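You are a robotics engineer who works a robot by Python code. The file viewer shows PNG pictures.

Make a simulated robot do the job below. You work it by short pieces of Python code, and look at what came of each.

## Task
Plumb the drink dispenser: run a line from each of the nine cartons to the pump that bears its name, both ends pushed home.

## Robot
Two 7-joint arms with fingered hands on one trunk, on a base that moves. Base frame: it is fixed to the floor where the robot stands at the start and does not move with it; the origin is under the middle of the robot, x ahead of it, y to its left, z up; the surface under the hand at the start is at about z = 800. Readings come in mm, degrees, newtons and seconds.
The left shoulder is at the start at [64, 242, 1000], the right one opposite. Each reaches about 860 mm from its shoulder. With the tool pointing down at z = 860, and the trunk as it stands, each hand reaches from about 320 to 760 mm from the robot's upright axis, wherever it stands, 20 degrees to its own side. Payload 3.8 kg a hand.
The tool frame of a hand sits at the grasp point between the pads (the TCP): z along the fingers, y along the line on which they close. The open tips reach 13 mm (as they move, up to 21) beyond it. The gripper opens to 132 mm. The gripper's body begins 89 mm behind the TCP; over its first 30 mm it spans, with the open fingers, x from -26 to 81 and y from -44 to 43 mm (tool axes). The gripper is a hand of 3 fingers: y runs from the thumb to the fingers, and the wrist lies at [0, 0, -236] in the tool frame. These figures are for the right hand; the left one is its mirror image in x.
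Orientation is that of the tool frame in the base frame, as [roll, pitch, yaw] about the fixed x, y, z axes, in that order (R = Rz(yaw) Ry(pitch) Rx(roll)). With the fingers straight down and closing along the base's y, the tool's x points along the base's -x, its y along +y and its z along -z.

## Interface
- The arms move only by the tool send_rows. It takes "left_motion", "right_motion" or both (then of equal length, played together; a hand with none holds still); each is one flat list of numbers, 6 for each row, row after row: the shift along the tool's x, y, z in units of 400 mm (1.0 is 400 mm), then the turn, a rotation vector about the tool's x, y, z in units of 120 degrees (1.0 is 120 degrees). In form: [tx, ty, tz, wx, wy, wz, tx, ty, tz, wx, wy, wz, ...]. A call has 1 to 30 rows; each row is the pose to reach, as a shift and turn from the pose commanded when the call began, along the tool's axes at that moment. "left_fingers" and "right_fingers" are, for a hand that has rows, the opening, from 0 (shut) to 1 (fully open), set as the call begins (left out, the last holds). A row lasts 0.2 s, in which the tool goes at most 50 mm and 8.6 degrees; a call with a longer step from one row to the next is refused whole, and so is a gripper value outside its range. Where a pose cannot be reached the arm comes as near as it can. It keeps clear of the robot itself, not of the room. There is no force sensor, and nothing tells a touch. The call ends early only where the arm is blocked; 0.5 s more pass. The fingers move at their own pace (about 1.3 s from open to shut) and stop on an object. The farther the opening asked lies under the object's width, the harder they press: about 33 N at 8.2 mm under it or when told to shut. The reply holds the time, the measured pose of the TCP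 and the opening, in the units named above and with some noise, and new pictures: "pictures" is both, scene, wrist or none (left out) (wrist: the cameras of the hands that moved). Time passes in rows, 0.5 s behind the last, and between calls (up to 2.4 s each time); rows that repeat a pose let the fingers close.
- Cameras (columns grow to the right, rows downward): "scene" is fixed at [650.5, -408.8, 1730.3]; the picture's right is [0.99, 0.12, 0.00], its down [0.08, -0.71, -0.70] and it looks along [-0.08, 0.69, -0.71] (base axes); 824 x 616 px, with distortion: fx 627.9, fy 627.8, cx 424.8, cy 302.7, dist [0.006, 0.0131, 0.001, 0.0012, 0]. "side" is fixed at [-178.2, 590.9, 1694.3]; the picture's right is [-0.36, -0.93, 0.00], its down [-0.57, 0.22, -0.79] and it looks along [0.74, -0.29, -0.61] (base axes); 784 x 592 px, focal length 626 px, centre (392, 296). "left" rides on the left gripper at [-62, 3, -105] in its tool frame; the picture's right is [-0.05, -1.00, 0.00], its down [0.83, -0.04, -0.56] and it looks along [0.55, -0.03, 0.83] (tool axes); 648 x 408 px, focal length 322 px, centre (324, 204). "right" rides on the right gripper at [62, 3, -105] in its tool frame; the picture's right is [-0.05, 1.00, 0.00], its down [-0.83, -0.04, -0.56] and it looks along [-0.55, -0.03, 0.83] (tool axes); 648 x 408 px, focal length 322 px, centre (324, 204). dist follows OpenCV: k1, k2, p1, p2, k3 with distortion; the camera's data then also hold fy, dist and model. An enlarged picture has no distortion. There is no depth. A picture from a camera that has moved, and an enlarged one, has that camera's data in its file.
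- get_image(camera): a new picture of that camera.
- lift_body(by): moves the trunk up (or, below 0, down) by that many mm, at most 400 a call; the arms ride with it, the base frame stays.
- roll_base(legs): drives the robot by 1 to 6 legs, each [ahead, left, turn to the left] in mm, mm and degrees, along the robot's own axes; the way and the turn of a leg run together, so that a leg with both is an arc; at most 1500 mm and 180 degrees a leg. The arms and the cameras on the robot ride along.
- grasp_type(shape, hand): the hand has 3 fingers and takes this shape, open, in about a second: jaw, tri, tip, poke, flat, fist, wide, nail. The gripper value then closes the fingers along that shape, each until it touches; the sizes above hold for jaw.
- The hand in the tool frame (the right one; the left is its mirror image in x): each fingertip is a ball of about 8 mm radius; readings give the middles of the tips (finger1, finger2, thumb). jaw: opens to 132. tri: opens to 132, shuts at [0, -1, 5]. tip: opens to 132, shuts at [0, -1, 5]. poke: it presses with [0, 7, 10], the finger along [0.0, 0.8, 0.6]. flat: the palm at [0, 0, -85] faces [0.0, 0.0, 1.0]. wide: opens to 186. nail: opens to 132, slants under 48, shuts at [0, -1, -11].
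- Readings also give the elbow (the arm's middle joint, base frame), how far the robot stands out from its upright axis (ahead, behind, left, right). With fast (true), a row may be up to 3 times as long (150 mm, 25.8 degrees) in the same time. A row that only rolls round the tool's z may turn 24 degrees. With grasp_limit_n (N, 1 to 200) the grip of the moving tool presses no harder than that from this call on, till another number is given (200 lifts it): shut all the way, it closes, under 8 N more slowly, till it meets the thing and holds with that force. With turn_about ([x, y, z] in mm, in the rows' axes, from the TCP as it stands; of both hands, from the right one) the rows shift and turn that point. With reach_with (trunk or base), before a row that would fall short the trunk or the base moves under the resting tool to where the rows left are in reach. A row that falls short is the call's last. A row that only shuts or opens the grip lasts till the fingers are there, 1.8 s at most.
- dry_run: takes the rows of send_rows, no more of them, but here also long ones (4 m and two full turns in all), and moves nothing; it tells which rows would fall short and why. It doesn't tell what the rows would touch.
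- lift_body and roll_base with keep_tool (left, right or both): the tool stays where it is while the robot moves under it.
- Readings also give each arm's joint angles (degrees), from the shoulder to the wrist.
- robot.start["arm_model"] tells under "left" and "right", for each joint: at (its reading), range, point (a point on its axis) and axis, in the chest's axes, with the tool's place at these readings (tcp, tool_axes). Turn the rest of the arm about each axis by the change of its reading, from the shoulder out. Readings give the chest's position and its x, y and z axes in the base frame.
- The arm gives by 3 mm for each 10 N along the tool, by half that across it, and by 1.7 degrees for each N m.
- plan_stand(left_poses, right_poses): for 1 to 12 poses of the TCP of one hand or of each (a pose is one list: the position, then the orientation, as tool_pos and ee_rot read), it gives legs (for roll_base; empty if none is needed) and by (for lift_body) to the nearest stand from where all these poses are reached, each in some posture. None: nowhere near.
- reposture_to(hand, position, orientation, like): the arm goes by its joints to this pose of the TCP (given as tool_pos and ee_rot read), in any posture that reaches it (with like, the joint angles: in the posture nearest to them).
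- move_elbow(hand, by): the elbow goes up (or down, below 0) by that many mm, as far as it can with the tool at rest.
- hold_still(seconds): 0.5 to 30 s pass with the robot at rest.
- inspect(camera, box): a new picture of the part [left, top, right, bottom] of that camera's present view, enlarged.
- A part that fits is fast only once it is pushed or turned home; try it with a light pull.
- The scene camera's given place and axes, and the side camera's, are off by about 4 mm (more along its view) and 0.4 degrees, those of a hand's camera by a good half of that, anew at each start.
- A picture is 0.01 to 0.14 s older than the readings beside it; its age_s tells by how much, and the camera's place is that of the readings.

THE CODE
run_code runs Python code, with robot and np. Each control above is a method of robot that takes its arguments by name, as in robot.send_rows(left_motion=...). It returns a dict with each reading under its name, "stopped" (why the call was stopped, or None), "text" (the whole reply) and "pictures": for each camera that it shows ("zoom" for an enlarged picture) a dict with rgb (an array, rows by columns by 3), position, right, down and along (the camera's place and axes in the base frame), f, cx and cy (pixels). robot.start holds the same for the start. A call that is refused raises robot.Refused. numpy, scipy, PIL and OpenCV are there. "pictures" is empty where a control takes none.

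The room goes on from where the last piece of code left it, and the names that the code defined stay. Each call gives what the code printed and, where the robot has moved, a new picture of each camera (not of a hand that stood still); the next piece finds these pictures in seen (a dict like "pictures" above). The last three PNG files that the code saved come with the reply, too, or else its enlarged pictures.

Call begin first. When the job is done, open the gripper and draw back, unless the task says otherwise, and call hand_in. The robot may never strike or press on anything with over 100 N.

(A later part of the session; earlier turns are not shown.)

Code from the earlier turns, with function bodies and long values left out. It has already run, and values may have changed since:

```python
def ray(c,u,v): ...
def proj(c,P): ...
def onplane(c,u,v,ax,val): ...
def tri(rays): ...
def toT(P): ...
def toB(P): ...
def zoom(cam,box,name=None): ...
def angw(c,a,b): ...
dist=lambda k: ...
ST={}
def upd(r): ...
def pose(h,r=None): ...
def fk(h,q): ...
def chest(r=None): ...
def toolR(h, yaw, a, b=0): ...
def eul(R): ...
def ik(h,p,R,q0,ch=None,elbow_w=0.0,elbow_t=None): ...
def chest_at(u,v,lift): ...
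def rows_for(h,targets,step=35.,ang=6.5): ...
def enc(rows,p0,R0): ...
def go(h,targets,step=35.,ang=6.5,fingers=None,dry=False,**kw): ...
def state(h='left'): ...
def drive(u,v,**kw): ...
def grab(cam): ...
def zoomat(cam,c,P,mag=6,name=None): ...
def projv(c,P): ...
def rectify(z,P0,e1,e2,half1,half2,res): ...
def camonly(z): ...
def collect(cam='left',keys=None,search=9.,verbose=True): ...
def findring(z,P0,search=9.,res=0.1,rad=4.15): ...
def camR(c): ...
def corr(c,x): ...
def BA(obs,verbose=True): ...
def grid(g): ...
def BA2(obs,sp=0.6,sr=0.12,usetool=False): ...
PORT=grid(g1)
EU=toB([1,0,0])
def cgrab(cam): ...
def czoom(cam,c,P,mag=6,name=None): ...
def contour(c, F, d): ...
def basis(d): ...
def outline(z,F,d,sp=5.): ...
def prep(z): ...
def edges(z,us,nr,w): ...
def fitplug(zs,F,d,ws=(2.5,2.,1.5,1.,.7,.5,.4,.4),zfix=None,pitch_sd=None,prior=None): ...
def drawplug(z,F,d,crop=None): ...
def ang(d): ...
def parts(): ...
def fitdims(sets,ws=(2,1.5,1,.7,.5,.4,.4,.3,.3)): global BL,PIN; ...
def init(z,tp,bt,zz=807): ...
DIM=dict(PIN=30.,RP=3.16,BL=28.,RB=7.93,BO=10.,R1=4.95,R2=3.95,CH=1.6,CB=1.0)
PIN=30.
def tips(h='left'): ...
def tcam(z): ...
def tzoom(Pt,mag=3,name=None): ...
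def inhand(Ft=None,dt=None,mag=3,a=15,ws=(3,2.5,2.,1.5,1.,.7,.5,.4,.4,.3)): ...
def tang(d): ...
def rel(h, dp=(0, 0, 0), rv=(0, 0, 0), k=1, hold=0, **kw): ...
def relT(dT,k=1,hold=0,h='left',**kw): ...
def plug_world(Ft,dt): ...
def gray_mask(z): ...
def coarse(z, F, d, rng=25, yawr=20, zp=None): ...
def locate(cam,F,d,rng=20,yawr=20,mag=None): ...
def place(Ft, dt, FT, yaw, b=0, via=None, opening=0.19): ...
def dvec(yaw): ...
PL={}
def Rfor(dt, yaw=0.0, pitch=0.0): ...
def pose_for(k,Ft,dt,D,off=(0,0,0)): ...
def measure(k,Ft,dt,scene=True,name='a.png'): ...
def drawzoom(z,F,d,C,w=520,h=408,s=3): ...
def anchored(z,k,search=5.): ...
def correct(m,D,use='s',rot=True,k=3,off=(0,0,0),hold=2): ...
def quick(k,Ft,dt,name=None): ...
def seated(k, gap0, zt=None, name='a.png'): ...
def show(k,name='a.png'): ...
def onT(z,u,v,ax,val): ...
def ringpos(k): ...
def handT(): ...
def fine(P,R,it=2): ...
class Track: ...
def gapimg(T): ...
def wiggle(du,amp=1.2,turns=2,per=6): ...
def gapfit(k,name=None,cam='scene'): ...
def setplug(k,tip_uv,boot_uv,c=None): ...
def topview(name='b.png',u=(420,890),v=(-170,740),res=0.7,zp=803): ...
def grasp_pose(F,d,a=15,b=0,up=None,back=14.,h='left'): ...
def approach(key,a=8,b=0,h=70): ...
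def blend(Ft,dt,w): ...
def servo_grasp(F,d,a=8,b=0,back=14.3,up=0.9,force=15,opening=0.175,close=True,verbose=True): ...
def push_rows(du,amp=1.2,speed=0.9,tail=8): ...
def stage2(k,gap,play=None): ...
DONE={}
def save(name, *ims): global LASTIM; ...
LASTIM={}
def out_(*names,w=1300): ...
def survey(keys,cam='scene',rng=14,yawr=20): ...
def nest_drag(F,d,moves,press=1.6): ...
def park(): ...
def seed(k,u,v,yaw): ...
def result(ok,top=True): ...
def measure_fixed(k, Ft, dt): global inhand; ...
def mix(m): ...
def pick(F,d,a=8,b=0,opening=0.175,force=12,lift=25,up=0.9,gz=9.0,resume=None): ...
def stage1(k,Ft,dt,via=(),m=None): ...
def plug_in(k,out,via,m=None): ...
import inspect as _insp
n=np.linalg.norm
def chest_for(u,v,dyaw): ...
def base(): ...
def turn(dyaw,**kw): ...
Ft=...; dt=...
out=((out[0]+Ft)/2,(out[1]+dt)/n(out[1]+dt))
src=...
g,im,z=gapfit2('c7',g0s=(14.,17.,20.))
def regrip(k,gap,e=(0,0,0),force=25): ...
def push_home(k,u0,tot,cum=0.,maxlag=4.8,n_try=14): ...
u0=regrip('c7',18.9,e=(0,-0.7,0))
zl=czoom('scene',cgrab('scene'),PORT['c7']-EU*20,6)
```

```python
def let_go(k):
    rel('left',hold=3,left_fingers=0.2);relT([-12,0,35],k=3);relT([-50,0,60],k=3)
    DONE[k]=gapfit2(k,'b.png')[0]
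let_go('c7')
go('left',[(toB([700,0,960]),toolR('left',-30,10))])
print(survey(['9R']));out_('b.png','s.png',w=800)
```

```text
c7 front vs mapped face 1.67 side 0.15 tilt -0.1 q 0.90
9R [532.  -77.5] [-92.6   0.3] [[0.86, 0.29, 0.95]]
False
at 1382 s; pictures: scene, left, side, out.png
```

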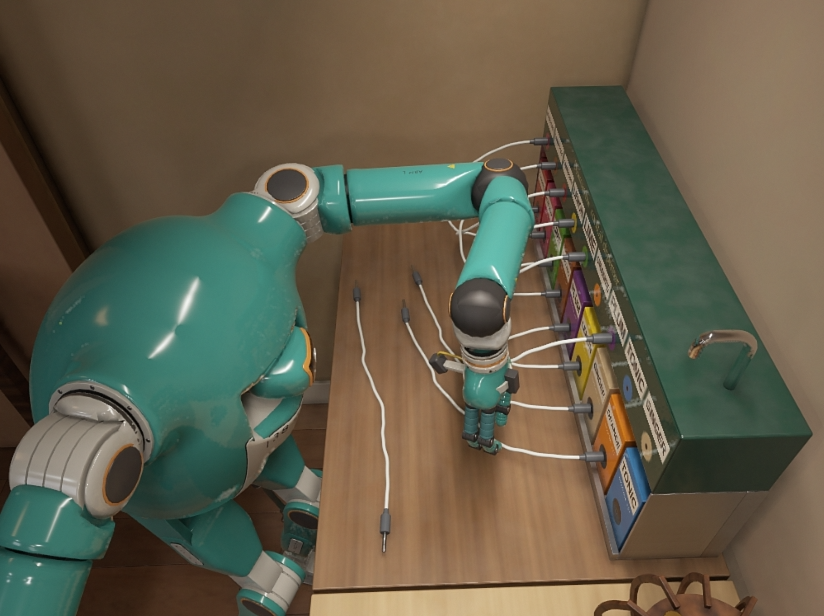

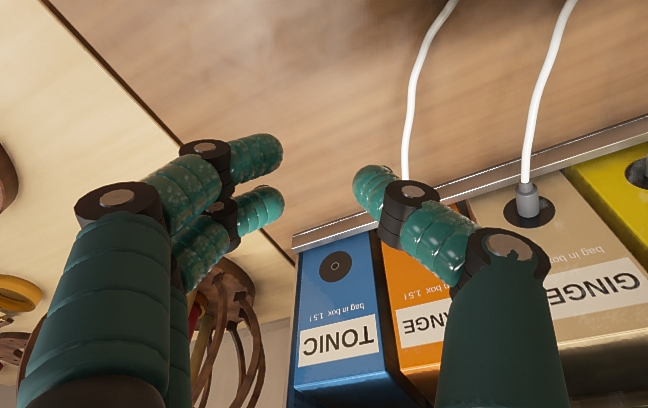

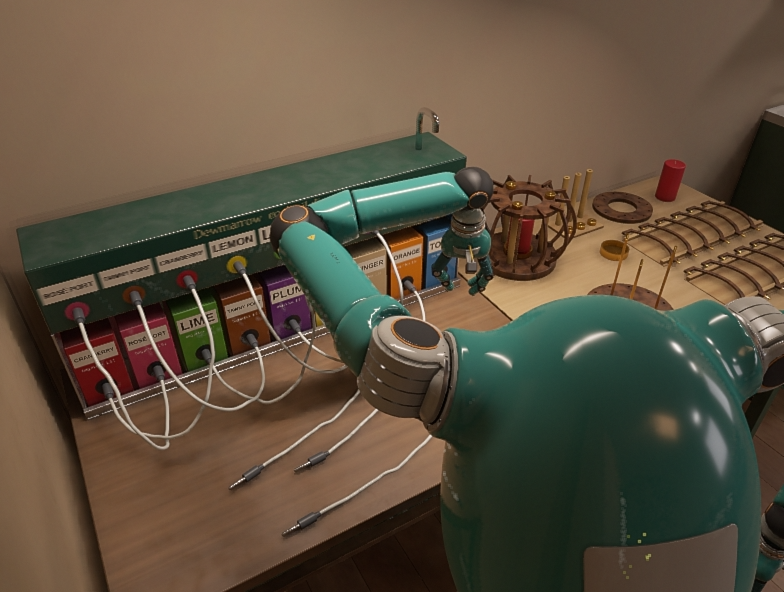

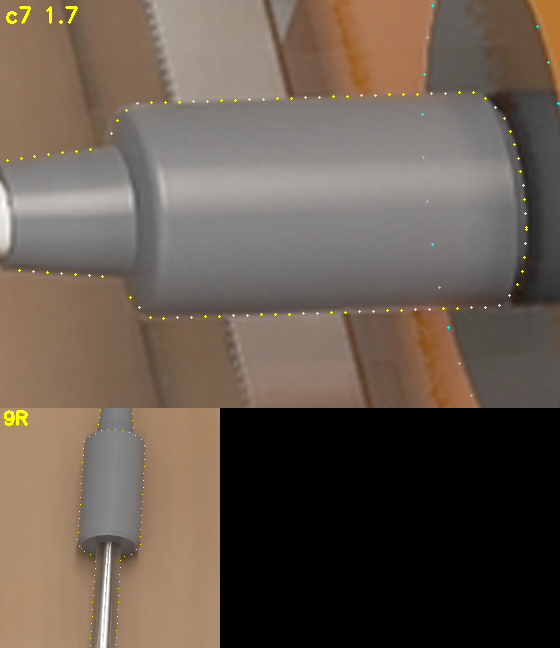

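```python
def finish(k,e=(0,0,0)):
    rel('left',hold=3,left_fingers=0.2);relT([-12,0,35],k=3);relT([-45,0,50],k=3)
    g,im,z=gapfit2(k,'g.png',g0s=(8.,10.5,13.,15.5,18.,20.5,23.,25.5))
    return -g
def home(k,gap,e=(0,0,0)):
    u0=regrip(k,gap,e=e)
    if u0 is None: return
    adv=push_home(k,u0,gap+(1.8 if k[0]=='c' else 0)+1.0);let_go(k);return True
pg,Rg=grasp_pose(*PL['9R'],8,0,back=14)
W=[(toB([600,-40,930]),toolR('left',-65,9)),(pg+toB([-10,0,70]),Rg),(pg,Rg)]
r=go('left',W,dry=True)
if 'every row' in r['text']:
    go('left',W[:1],fingers=0.175);approach('9R');out=pick(*PL['9R'],lift=35);state();out_('c.png',w=900)
```

```text
every row is in reach
left fingertips at the last pose, as now bent (base frame): [[513.0, 23.0, 806.0], [516.0, 0.0, 809.0], [558.0, 16.0, 809.0]]
hover [533.27 -77.17 807.47] 808.3 [-92.6   -0.45] [[0.91, 0.61, 0.65]]
low [534.11 -76.18 807.76] 808.2 [-92.5   -0.63] [[0.94, 0.67, 0.62]] last step [-0.57  0.19 -2.82]
at [13.68  0.56 10.7 ] [8.46 0.12] [[0.94, 0.64, 0.7]] G [-0.17  0.53  8.64]
trim 0.9 G [-0.11  0.15  7.89]
lifted [13.59  0.06 10.59] [ 9.79 -2.52] [[0.86, 0.48, 0.77]] G [-0.19  0.68  8.22] 10.0
left T [534.61 -62.16 858.7 ] rot [179.6, -7.9, -83.8] w 10.0 q [99.7, 29.2, -75.0, 119.0, 77.5, -84.1, -51.6] elbowT [ 708.  213. 1093.] t 1395.4
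at 1395 s; pictures: scene, left, side, out.png
```

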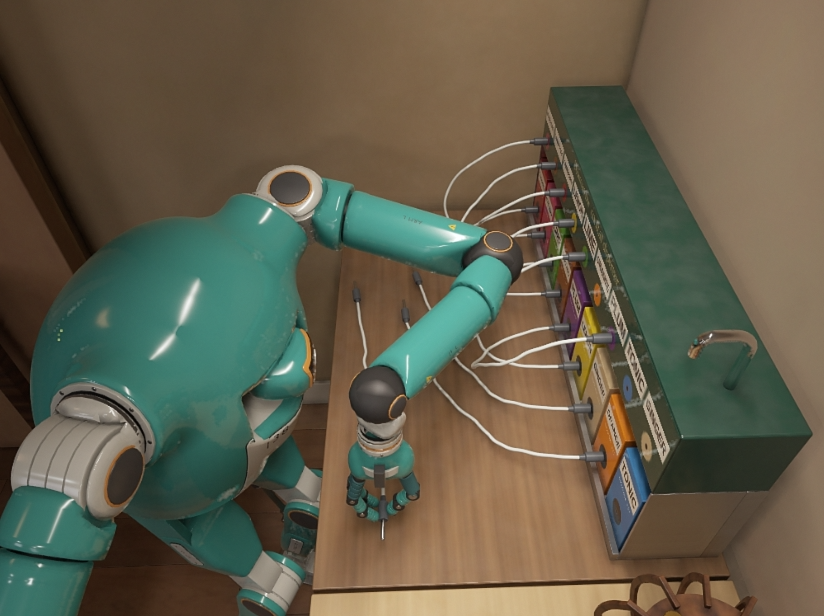

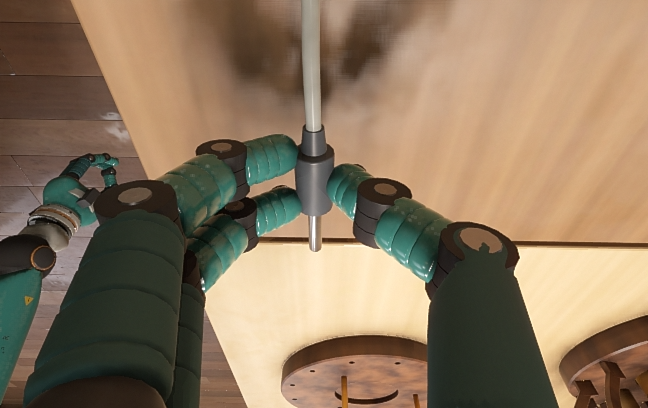

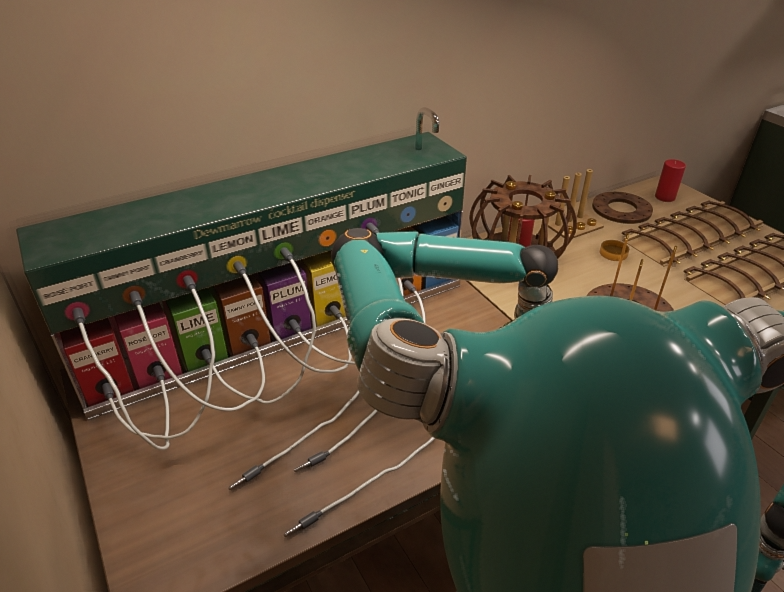

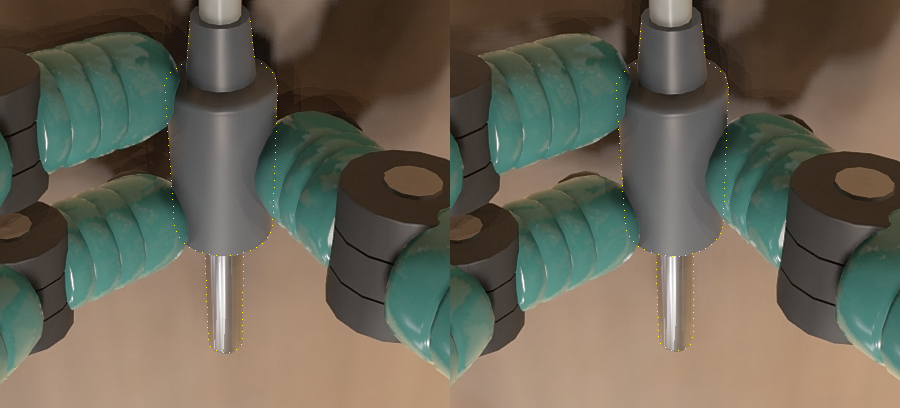

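```python
gap=stage1('c8',*out,via=[(toB([620,-62,880]),toolR('left',-68,9)),(toB([715,-80,882]),toolR('left',-35,9)),(toB([785,-86,872]),toolR('left',-10,9))]);state()
if gap is not None: gap=finish('c8');print(gap)
out_(*[k for k in('a.png','g.png') if k in LASTIM],w=1100)
```

```text
c8 wrist [-22.18  -2.71  -0.48] ang [-0.16  1.51] ring (0.5, 1.0) q [0.9, 0.5, 0.74] e [ 0.08 -0.86  0.12] | scene [-22.82  -2.69   0.03] lam -0.82 gap 0.02 ring (1, 1) sq 0.46
  grip [14.54 -0.13 11.55] [ 8.45 -2.63] was [13.59  0.06 10.59] [ 9.79 -2.52]
c8 wrist [-12.34   0.64   0.58] ang [-0.3   0.14] ring (0.5, 1.0) q [1.0, 0.49, 0.65] e [-0.2  -0.25 -0.25] | scene [-12.37   0.64   0.6 ] lam -0.04 gap 0.13 ring (1, 1) sq 0.40
entered? [5.15 1.37 0.01] shift in hand [-0.41  0.11 -0.23] [1.71 0.45]
stage 1 depth [17.86  2.15 -0.73]
left T [849.66 -74.66 862.2 ] rot [180.0, -8.4, 5.9] w 10.0 q [101.5, 27.8, -70.2, 61.2, 75.8, -86.4, -17.8] elbowT [ 708.  205. 1105.] t 1407.4
c8 front vs mapped face -13.88 side -0.56 tilt 0.5 q 0.79
13.882651968988714
at 1412 s; pictures: scene, left, side, out.png
```

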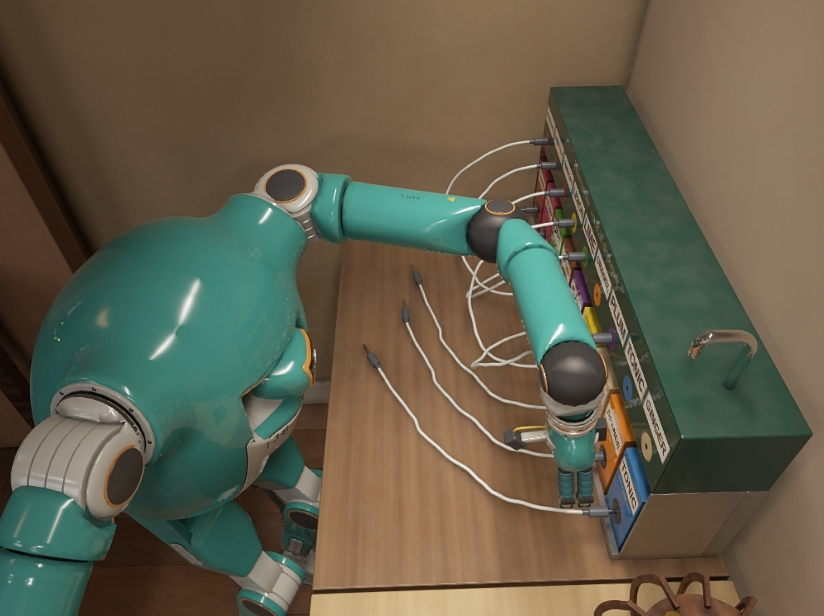

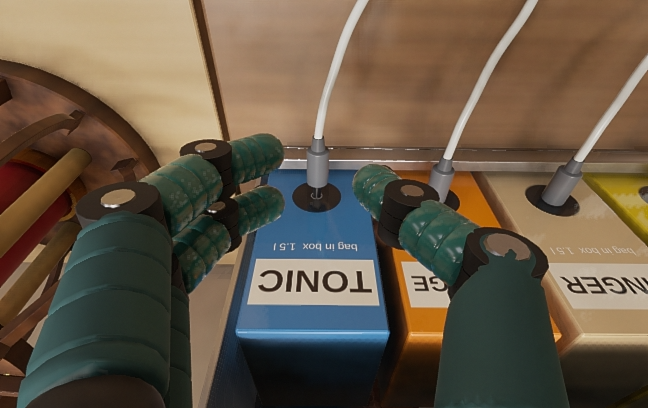

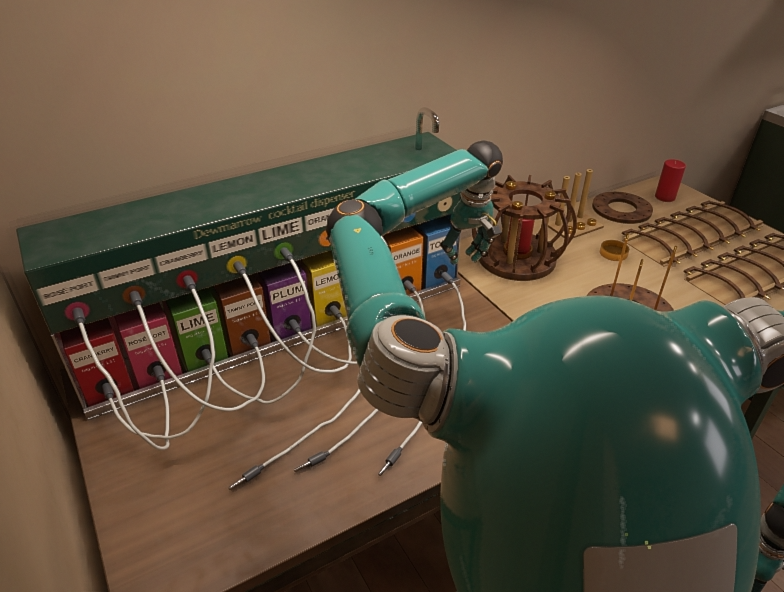

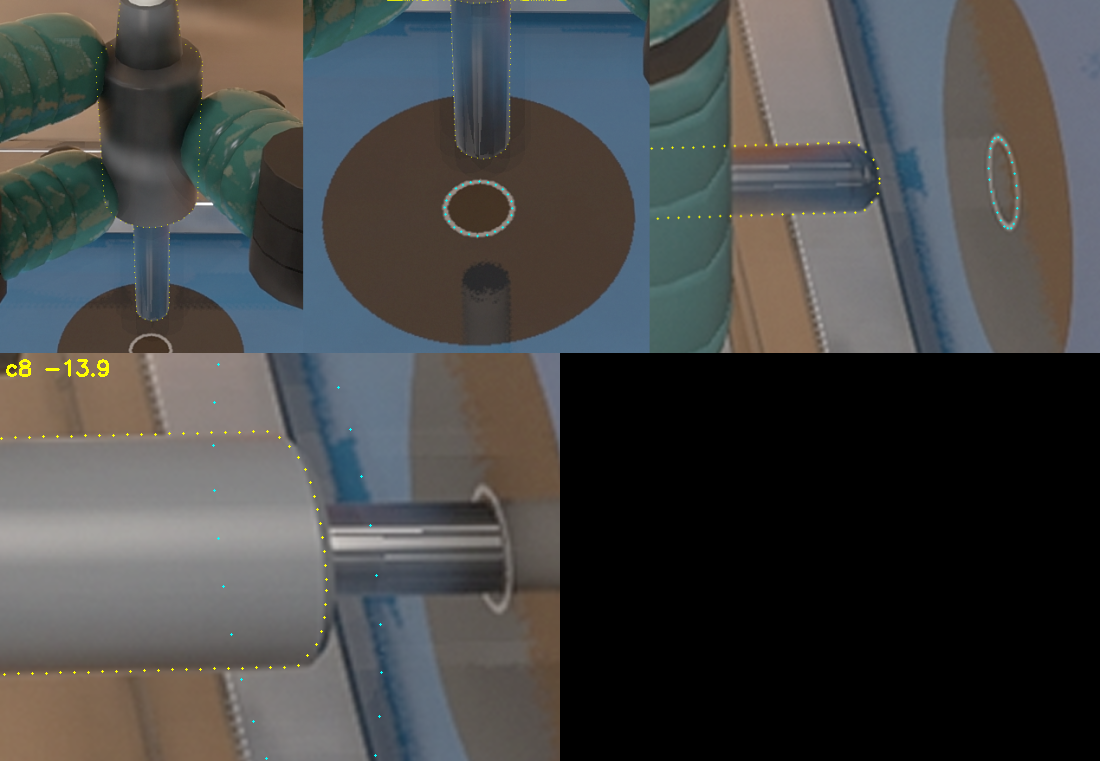

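```python
ok=home('c8',gap,e=(0,-0.4,0));LASTIM.pop('a.png',None);LASTIM.pop('g.png',None)
go('left',[(toB([720,-50,1040]),toolR('left',0,13)),(toB([680,60,1110]),toolR('left',0,13))]);state()
topview('t.png');t=LASTIM['t.png'].copy();out_(t,'b.png',w=1100)
```

```text
before closing [23.59 -0.27  8.95] [8.36 1.15] [[0.35, 0.74, 0.75]] rear axis pt [-0.15 -0.75  5.46]
regrip [-39.14   0.88   3.58] 8.3 [[-11.7, 11.3, 4.7], [12.9, 14.5, 5.9], [0.4, -12.0, 3.7]]
asked/moved [(4.0, 3.3), (8.0, 5.1), (10.6, 6.6), (12.1, 9.1), (14.6, 11.7), (17.2, 13.8), (19.3, 15.0), (20.5, 16.3), (21.8, 16.6)] needed 16.682651968988715
c8 front vs mapped face 1.66 side 0.96 tilt -0.6 q 1.00
left T [ 681.35   59.32 1110.8 ] rot [-179.9, -13.1, 8.7] w 27.1 q [129.6, 59.9, -69.6, 114.1, 108.0, -100.8, 14.7] elbowT [ 686.  347. 1286.] t 1444.1
at 1445 s; pictures: scene, left, side, out.png
```

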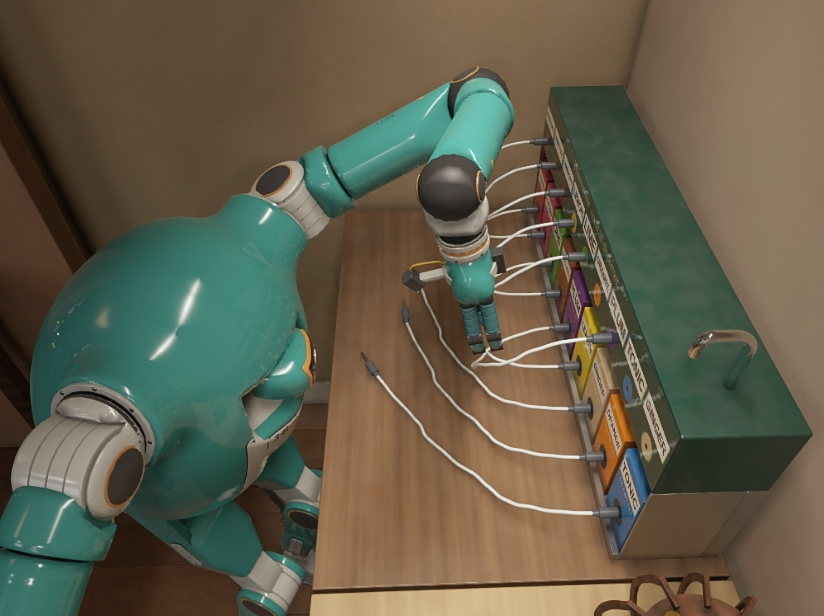

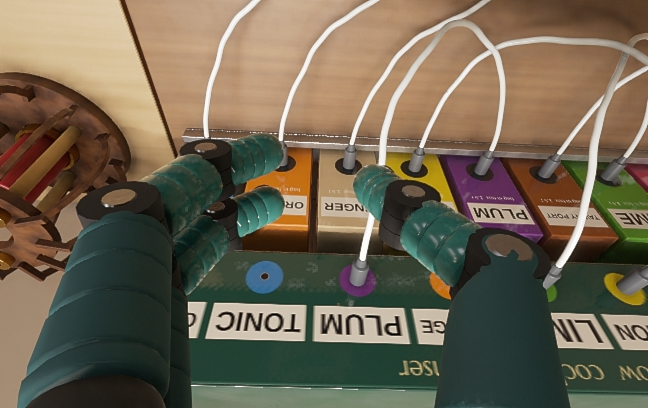

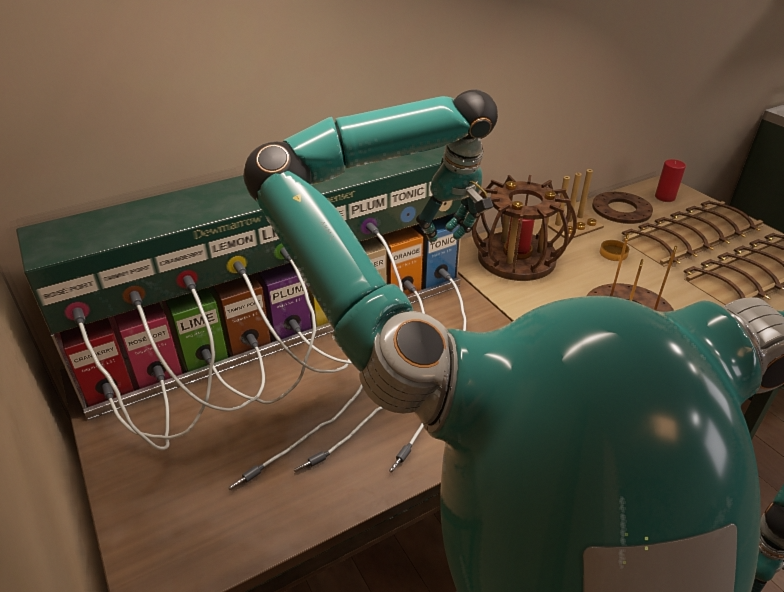

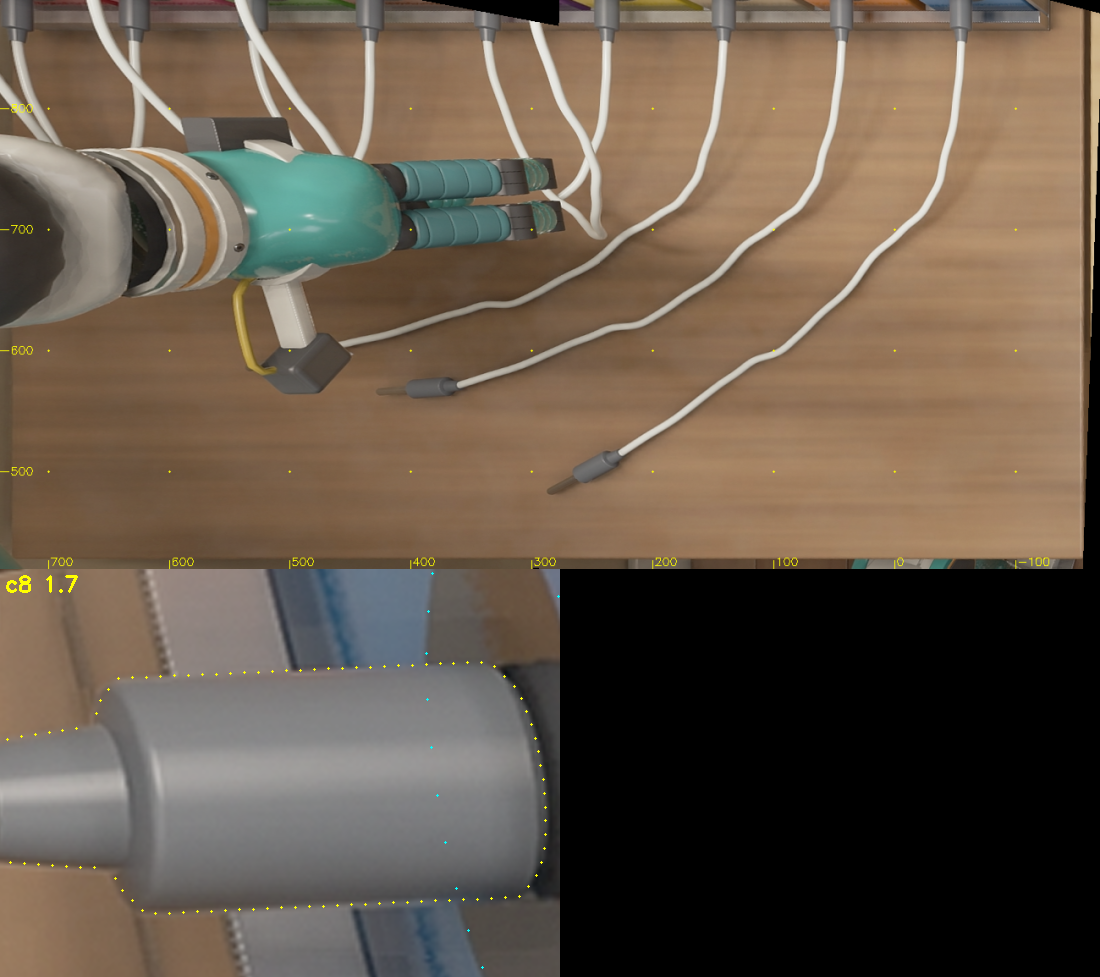

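```python
turn(0);state()
go('left',[(toB([620,380,1100]),toolR('left',25,13))]);state()
seed('7L',595,503,102);seed('8L',571,398,93);seed('9L',499,258,123)
print(survey(['7L','8L','9L']))
for k in('7L','8L','9L'):
    pg,Rg=grasp_pose(*PL[k],8,0,back=14);q,e,el=ik('left',pg,Rg,np.array(ST['left_joint angles']));print(k,round(e,1),q.round(0),toT(el).round(0))
    go('left',[(pg+toB([-10,-20,150]),Rg),(pg,Rg)],dry=True)
out_('s.png',w=700)
```

```text
None
base T [254. 113.] dyaw 0.3
left T [ 673.21  212.65 1107.7 ] rot [-179.9, -13.1, 29.0] w 27.1 q [129.5, 59.9, -69.6, 114.0, 108.0, -100.8, 14.7] elbowT [ 581.  484. 1288.] t 1448.6
left T [ 619.48  381.54 1099.8 ] rot [179.9, -12.7, 33.5] w 27.1 q [120.4, 93.9, -63.2, 131.0, 112.3, -101.1, 1.6] elbowT [ 447.  622. 1259.] t 1450.3
7L [592.8 502.1] [103.8  -0.5] [[0.79, 0.92, 1.0]]
8L [568.5 393.6] [94.5 -0.3] [[0.87, 0.74, 1.0]]
9L [497.5 256.4] [118.5  -0.3] [[0.96, 0.7, 1.0]]
True
7L 0.0 [ 64.  97. -64. 130.  79. -75.  68.] [ 415.  657. 1164.]
every row is in reach
left fingertips at the last pose, as now bent (base frame): [[542.0, 569.0, 810.0], [532.0, 591.0, 813.0], [496.0, 563.0, 812.0]]
8L 0.0 [ 87.  82. -86. 141.  74. -79.  86.] [ 500.  617. 1152.]
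every row is in reach
left fingertips at the last pose, as now bent (base frame): [[531.0, 454.0, 809.0], [525.0, 477.0, 813.0], [485.0, 455.0, 812.0]]
9L 0.0 [101.  52. -95. 143.  78. -80. 142.] [ 616.  484. 1136.]
left hand would fall short: row 16, 17, 18, 19, 20, 21 (row 16: joint 4, 6 at its end (1 is at the shoulder); short by 16.0 mm and 0.0 degrees; another posture of the arm reaches the last pose; with reach_with the robot looks for a place from which the rows are in reach)
left fingertips at the last pose, as now bent (base frame): [[488.0, 320.0, 809.0], [472.0, 339.0, 812.0], [445.0, 302.0, 811.0]]
at 1453 s; pictures: scene, right, left, side, out.png
```

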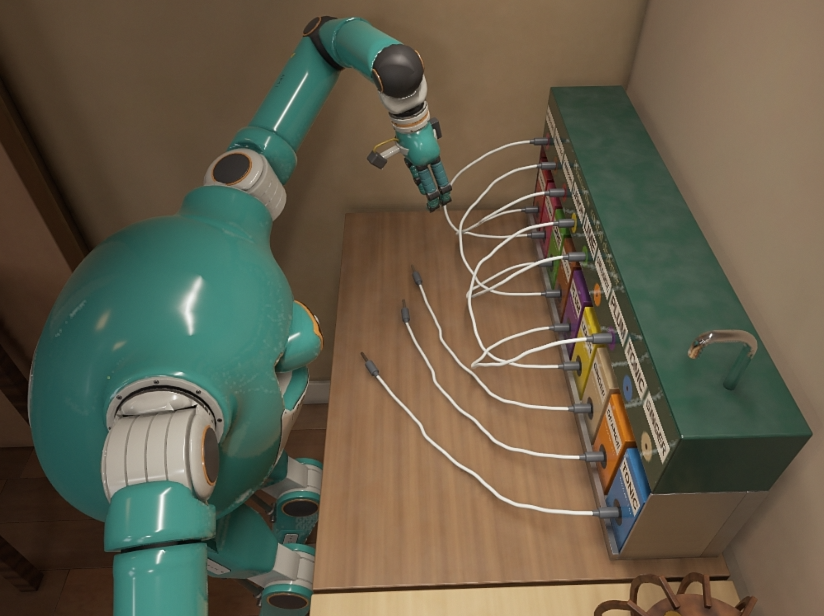

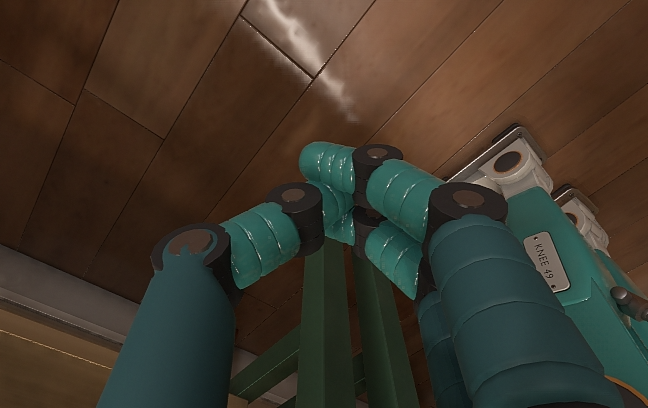

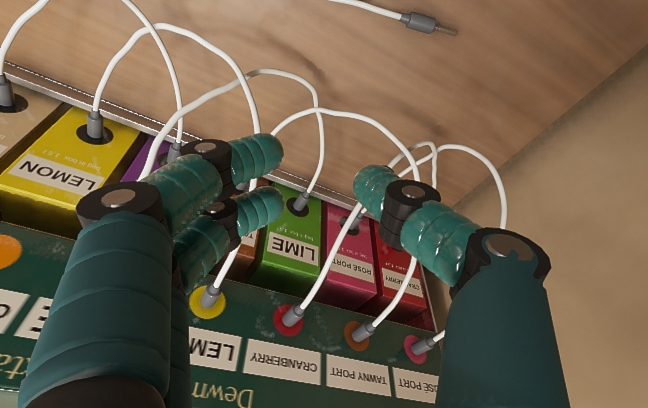

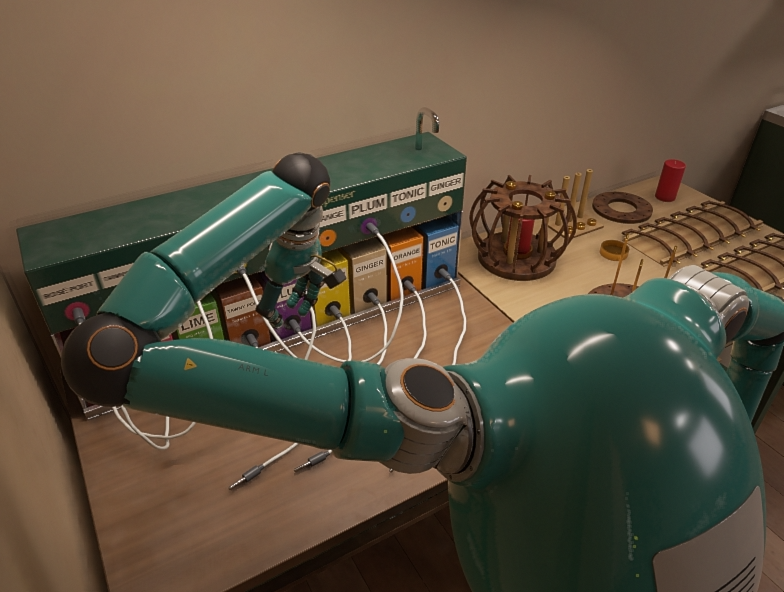

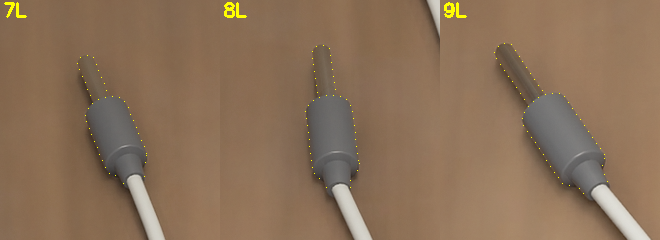

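```python
go('left',[(toB([595,440,1010]),toolR('left',75,11))],fingers=0.175);approach('7L');state()
out=pick(*PL['7L'],lift=35);state()
if out:
    go('left',[(toB([600,430,900]),toolR('left',92,9)),(toB([605,330,980]),toolR('left',70,9)),(toB([630,220,1035]),toolR('left',45,9)),(toB([660,110,1055]),toolR('left',25,9))],step=20,ang=6);state()
out_('c.png',w=900)
```

```text
left T [585.1  488.96 881.8 ] rot [179.7, -8.3, 112.3] w 23.0 q [89.7, 105.2, -80.9, 135.3, 88.6, -77.9, 65.6] elbowT [ 393.  653. 1214.] t 1458.6
hover [593.59 500.77 807.41] 807.6 [104.06  -0.12] [[0.96, 0.92, 0.8]]
low [593.93 499.28 807.5 ] 807.8 [103.98  -0.54] [[1.0, 0.9, 1.0]] last step [ 1.38 -0.28 -3.73]
at [13.75 -0.82 10.05] [8.27 0.03] [[1.0, 0.91, 1.0]] G [-0.1  -0.83  8.04]
lifted [13.9  -0.55 10.41] [ 8.94 -0.89] [[1.0, 0.47, 0.95]] G [ 0.07 -0.33  8.24] 11.3
left T [597.55 484.97 857.5 ] rot [180.0, -7.8, 112.6] w 11.3 q [85.9, 101.4, -80.6, 132.4, 85.8, -75.7, 66.7] elbowT [ 408.  649. 1202.] t 1467.3
left T [ 659.94  109.88 1052.5 ] rot [-179.7, -9.0, 33.6] w 10.7 q [123.4, 40.0, -67.8, 106.2, 102.4, -100.5, 29.5] elbowT [ 626.  389. 1245.] t 1472.5
at 1472 s; pictures: scene, left, side, out.png
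```

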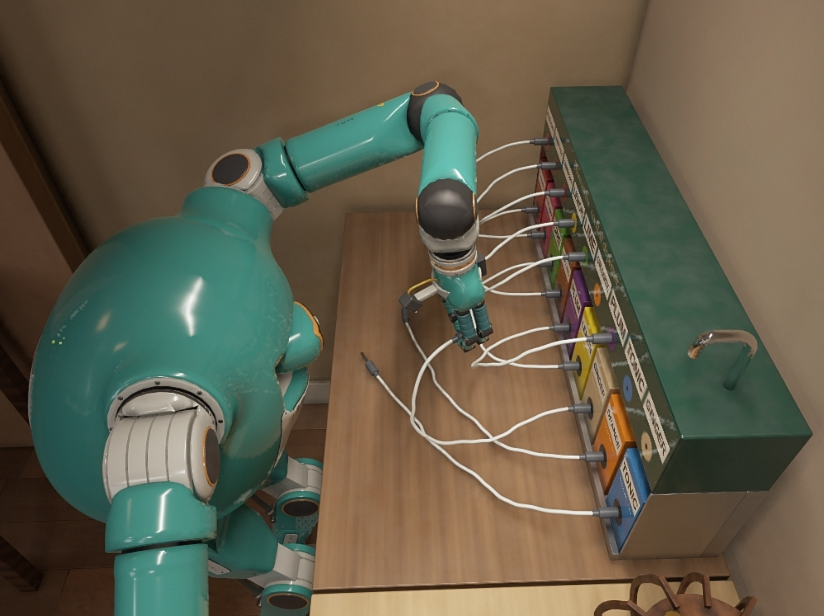

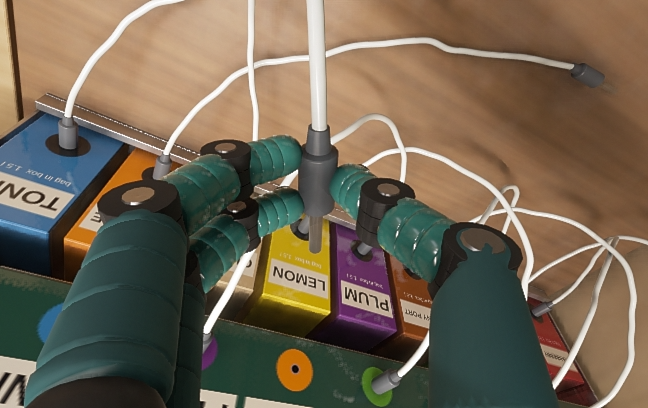

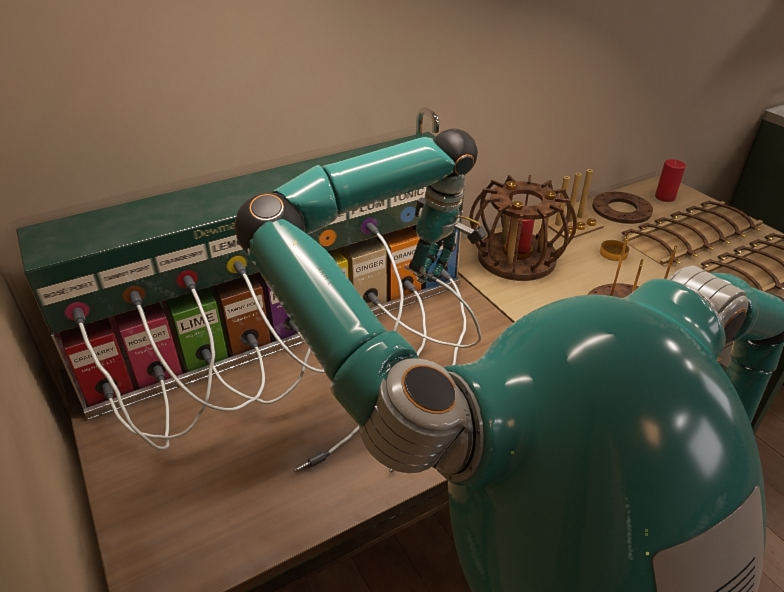

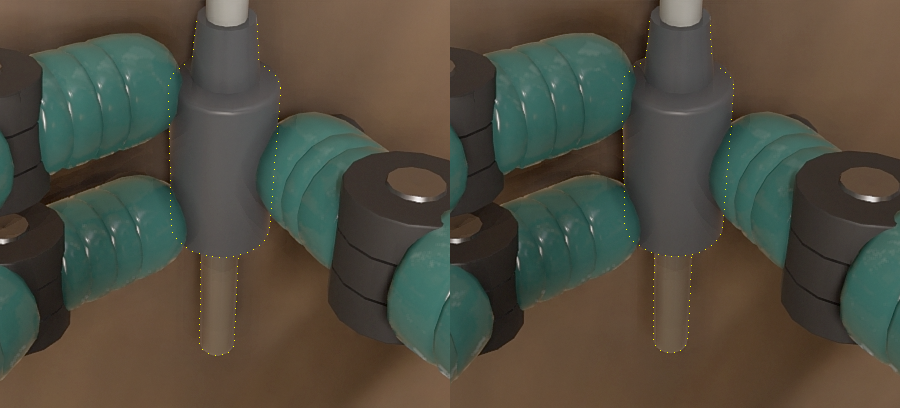

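```python
r=turn(-20,keep_tool='left');state();gap=None
if not r['stopped']:
    gap=stage1('p8',*out,via=[(toB([700,10,1058]),toolR('left',10,9)),(toB([770,-70,1048]),toolR('left',0,9))]);state()
    if gap is not None: gap=finish('p8');print(gap)
out_(*[k for k in('a.png','g.png') if k in LASTIM],w=1100)
```

```text
None
base T [259. 112.] dyaw -20.5
left T [ 660.93  107.   1053.7 ] rot [-179.8, -8.6, 33.0] w 10.7 q [118.7, 64.3, -65.2, 123.8, 108.6, -101.7, 42.6] elbowT [ 699.  377. 1246.] t 1477.8
p8 wrist [-25.5   -0.94   1.2 ] ang [-0.29  2.77] ring (0.08, 1.0) q [0.86, 0.47, 0.75] e [-0.29  0.01 -0.43] | scene [-24.84  -0.94   0.67] lam 0.84 gap 0.42 ring (1, 1) sq 0.35
  grip [13.76 -0.65 10.1 ] [ 6.24 -0.73] was [13.9  -0.55 10.41] [ 8.94 -0.89]
p8 wrist [-11.9   -0.85   0.87] ang [0.12 0.08] ring (0.09, 1.0) q [0.89, 0.47, 0.87] e [-0.08 -1.64 -0.12] | scene [-11.43  -0.84   0.46] lam 0.62 gap 0.31 ring (1, 1) sq 0.38
entered? [5.36 1.36 0.86] shift in hand [ 0.27  0.16 -0.07] [-2.6   0.47]
stage 1 depth [18.34  0.26  1.35]
left T [ 850.5   -78.52 1041.3 ] rot [-179.8, -6.1, 7.8] w 10.6 q [121.3, 28.9, -71.5, 50.0, 91.1, -99.3, -22.9] elbowT [ 689.  183. 1212.] t 1487.0
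p8 front vs mapped face -12.34 side 0.23 tilt -0.4 q 0.85
12.340298084011456
at 1491 s; pictures: scene, right, left, side, out.png
```

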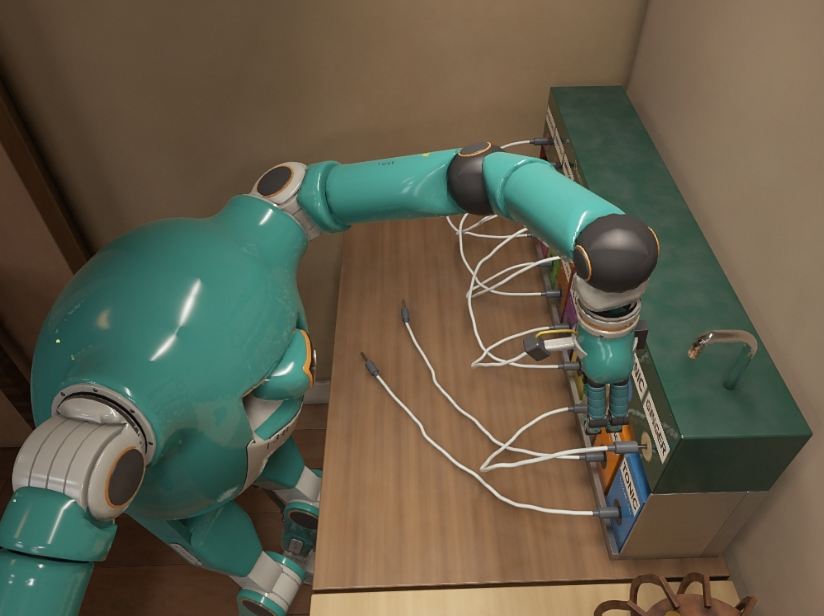

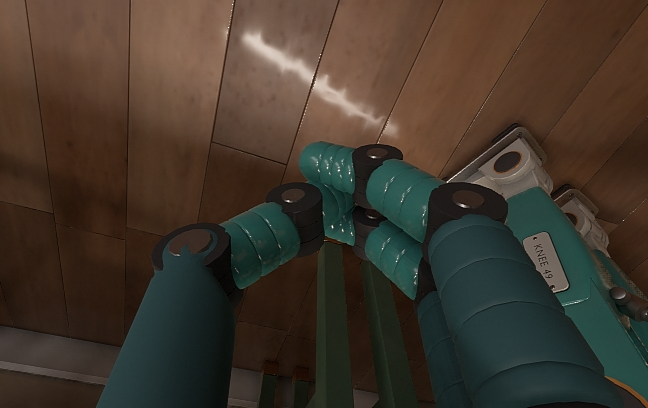

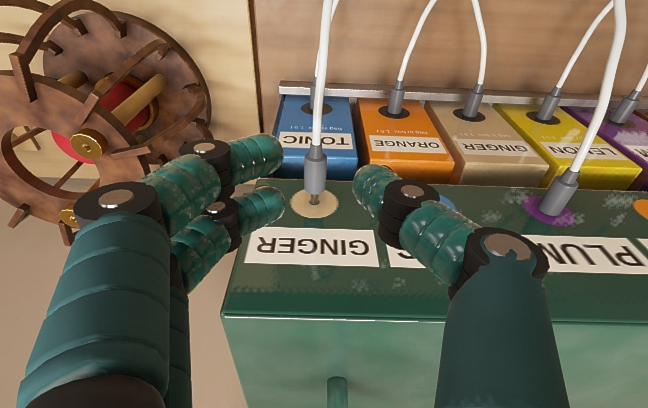

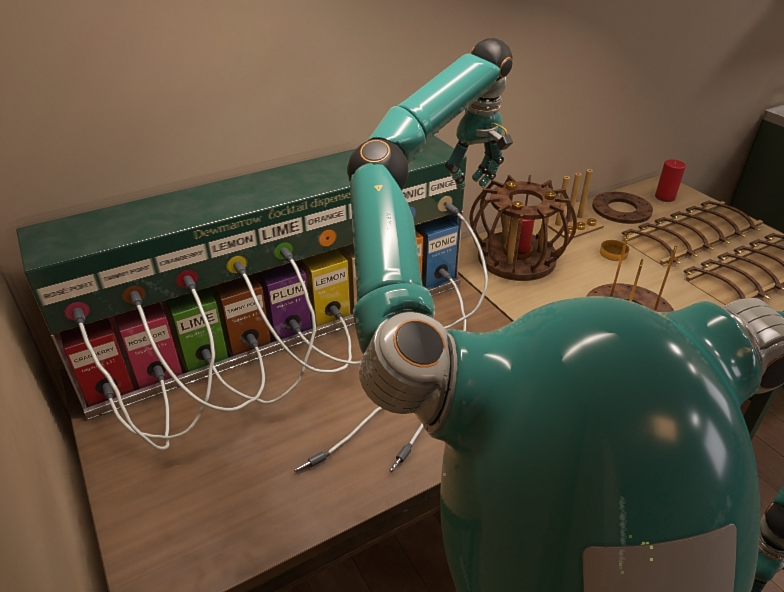

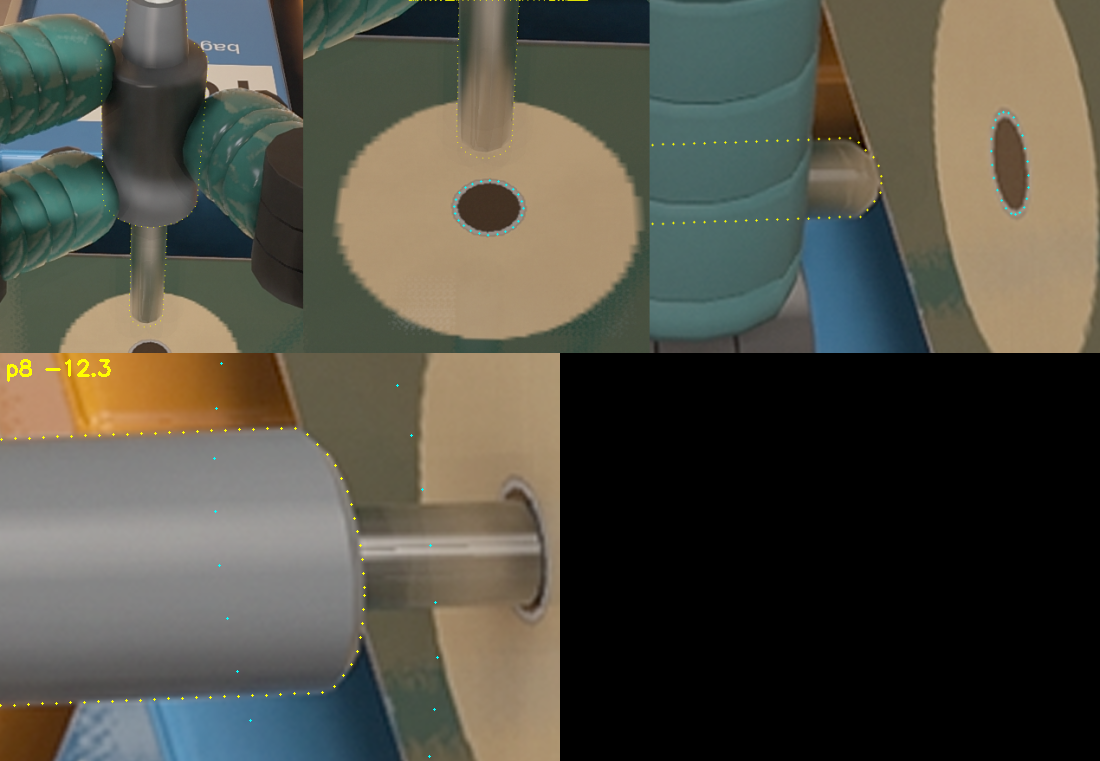

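```python
ok=home('p8',gap,e=(0,-0.6,0));LASTIM.pop('a.png',None);LASTIM.pop('g.png',None)
go('left',[(toB([680,50,1120]),toolR('left',0,13))]);state();out_('b.png',w=500)
```

```text
before closing [22.6   1.22 10.48] [10.53  0.13] [[0.24, 0.93, 0.44]] rear axis pt [-1.    1.16  6.1 ]
regrip [-37.     2.26   5.79] 9.7 [[-11.7, 10.9, 5.1], [11.7, 13.7, 5.0], [-0.2, -11.9, 2.5]]
asked/moved [(4.0, 0.6), (6.1, 1.4), (6.9, 1.8), (7.3, 2.8), (8.3, 3.3), (8.8, 3.7), (9.2, 4.7), (10.2, 6.4), (11.9, 7.3), (12.8, 8.6), (14.1, 8.9), (14.4, 9.0), (14.5, 9.8), (15.3, 10.4)] needed 13.340298084011456
p8 front vs mapped face -2.41 side 0.05 tilt 0.2 q 0.97
left T [ 682.27   50.69 1120.9 ] rot [179.9, -13.1, 8.5] w 27.8 q [122.1, 55.0, -59.4, 111.1, 104.3, -108.4, 16.0] elbowT [ 697.  327. 1263.] t 1530.9
at 1531 s; pictures: scene, left, side, out.png
```

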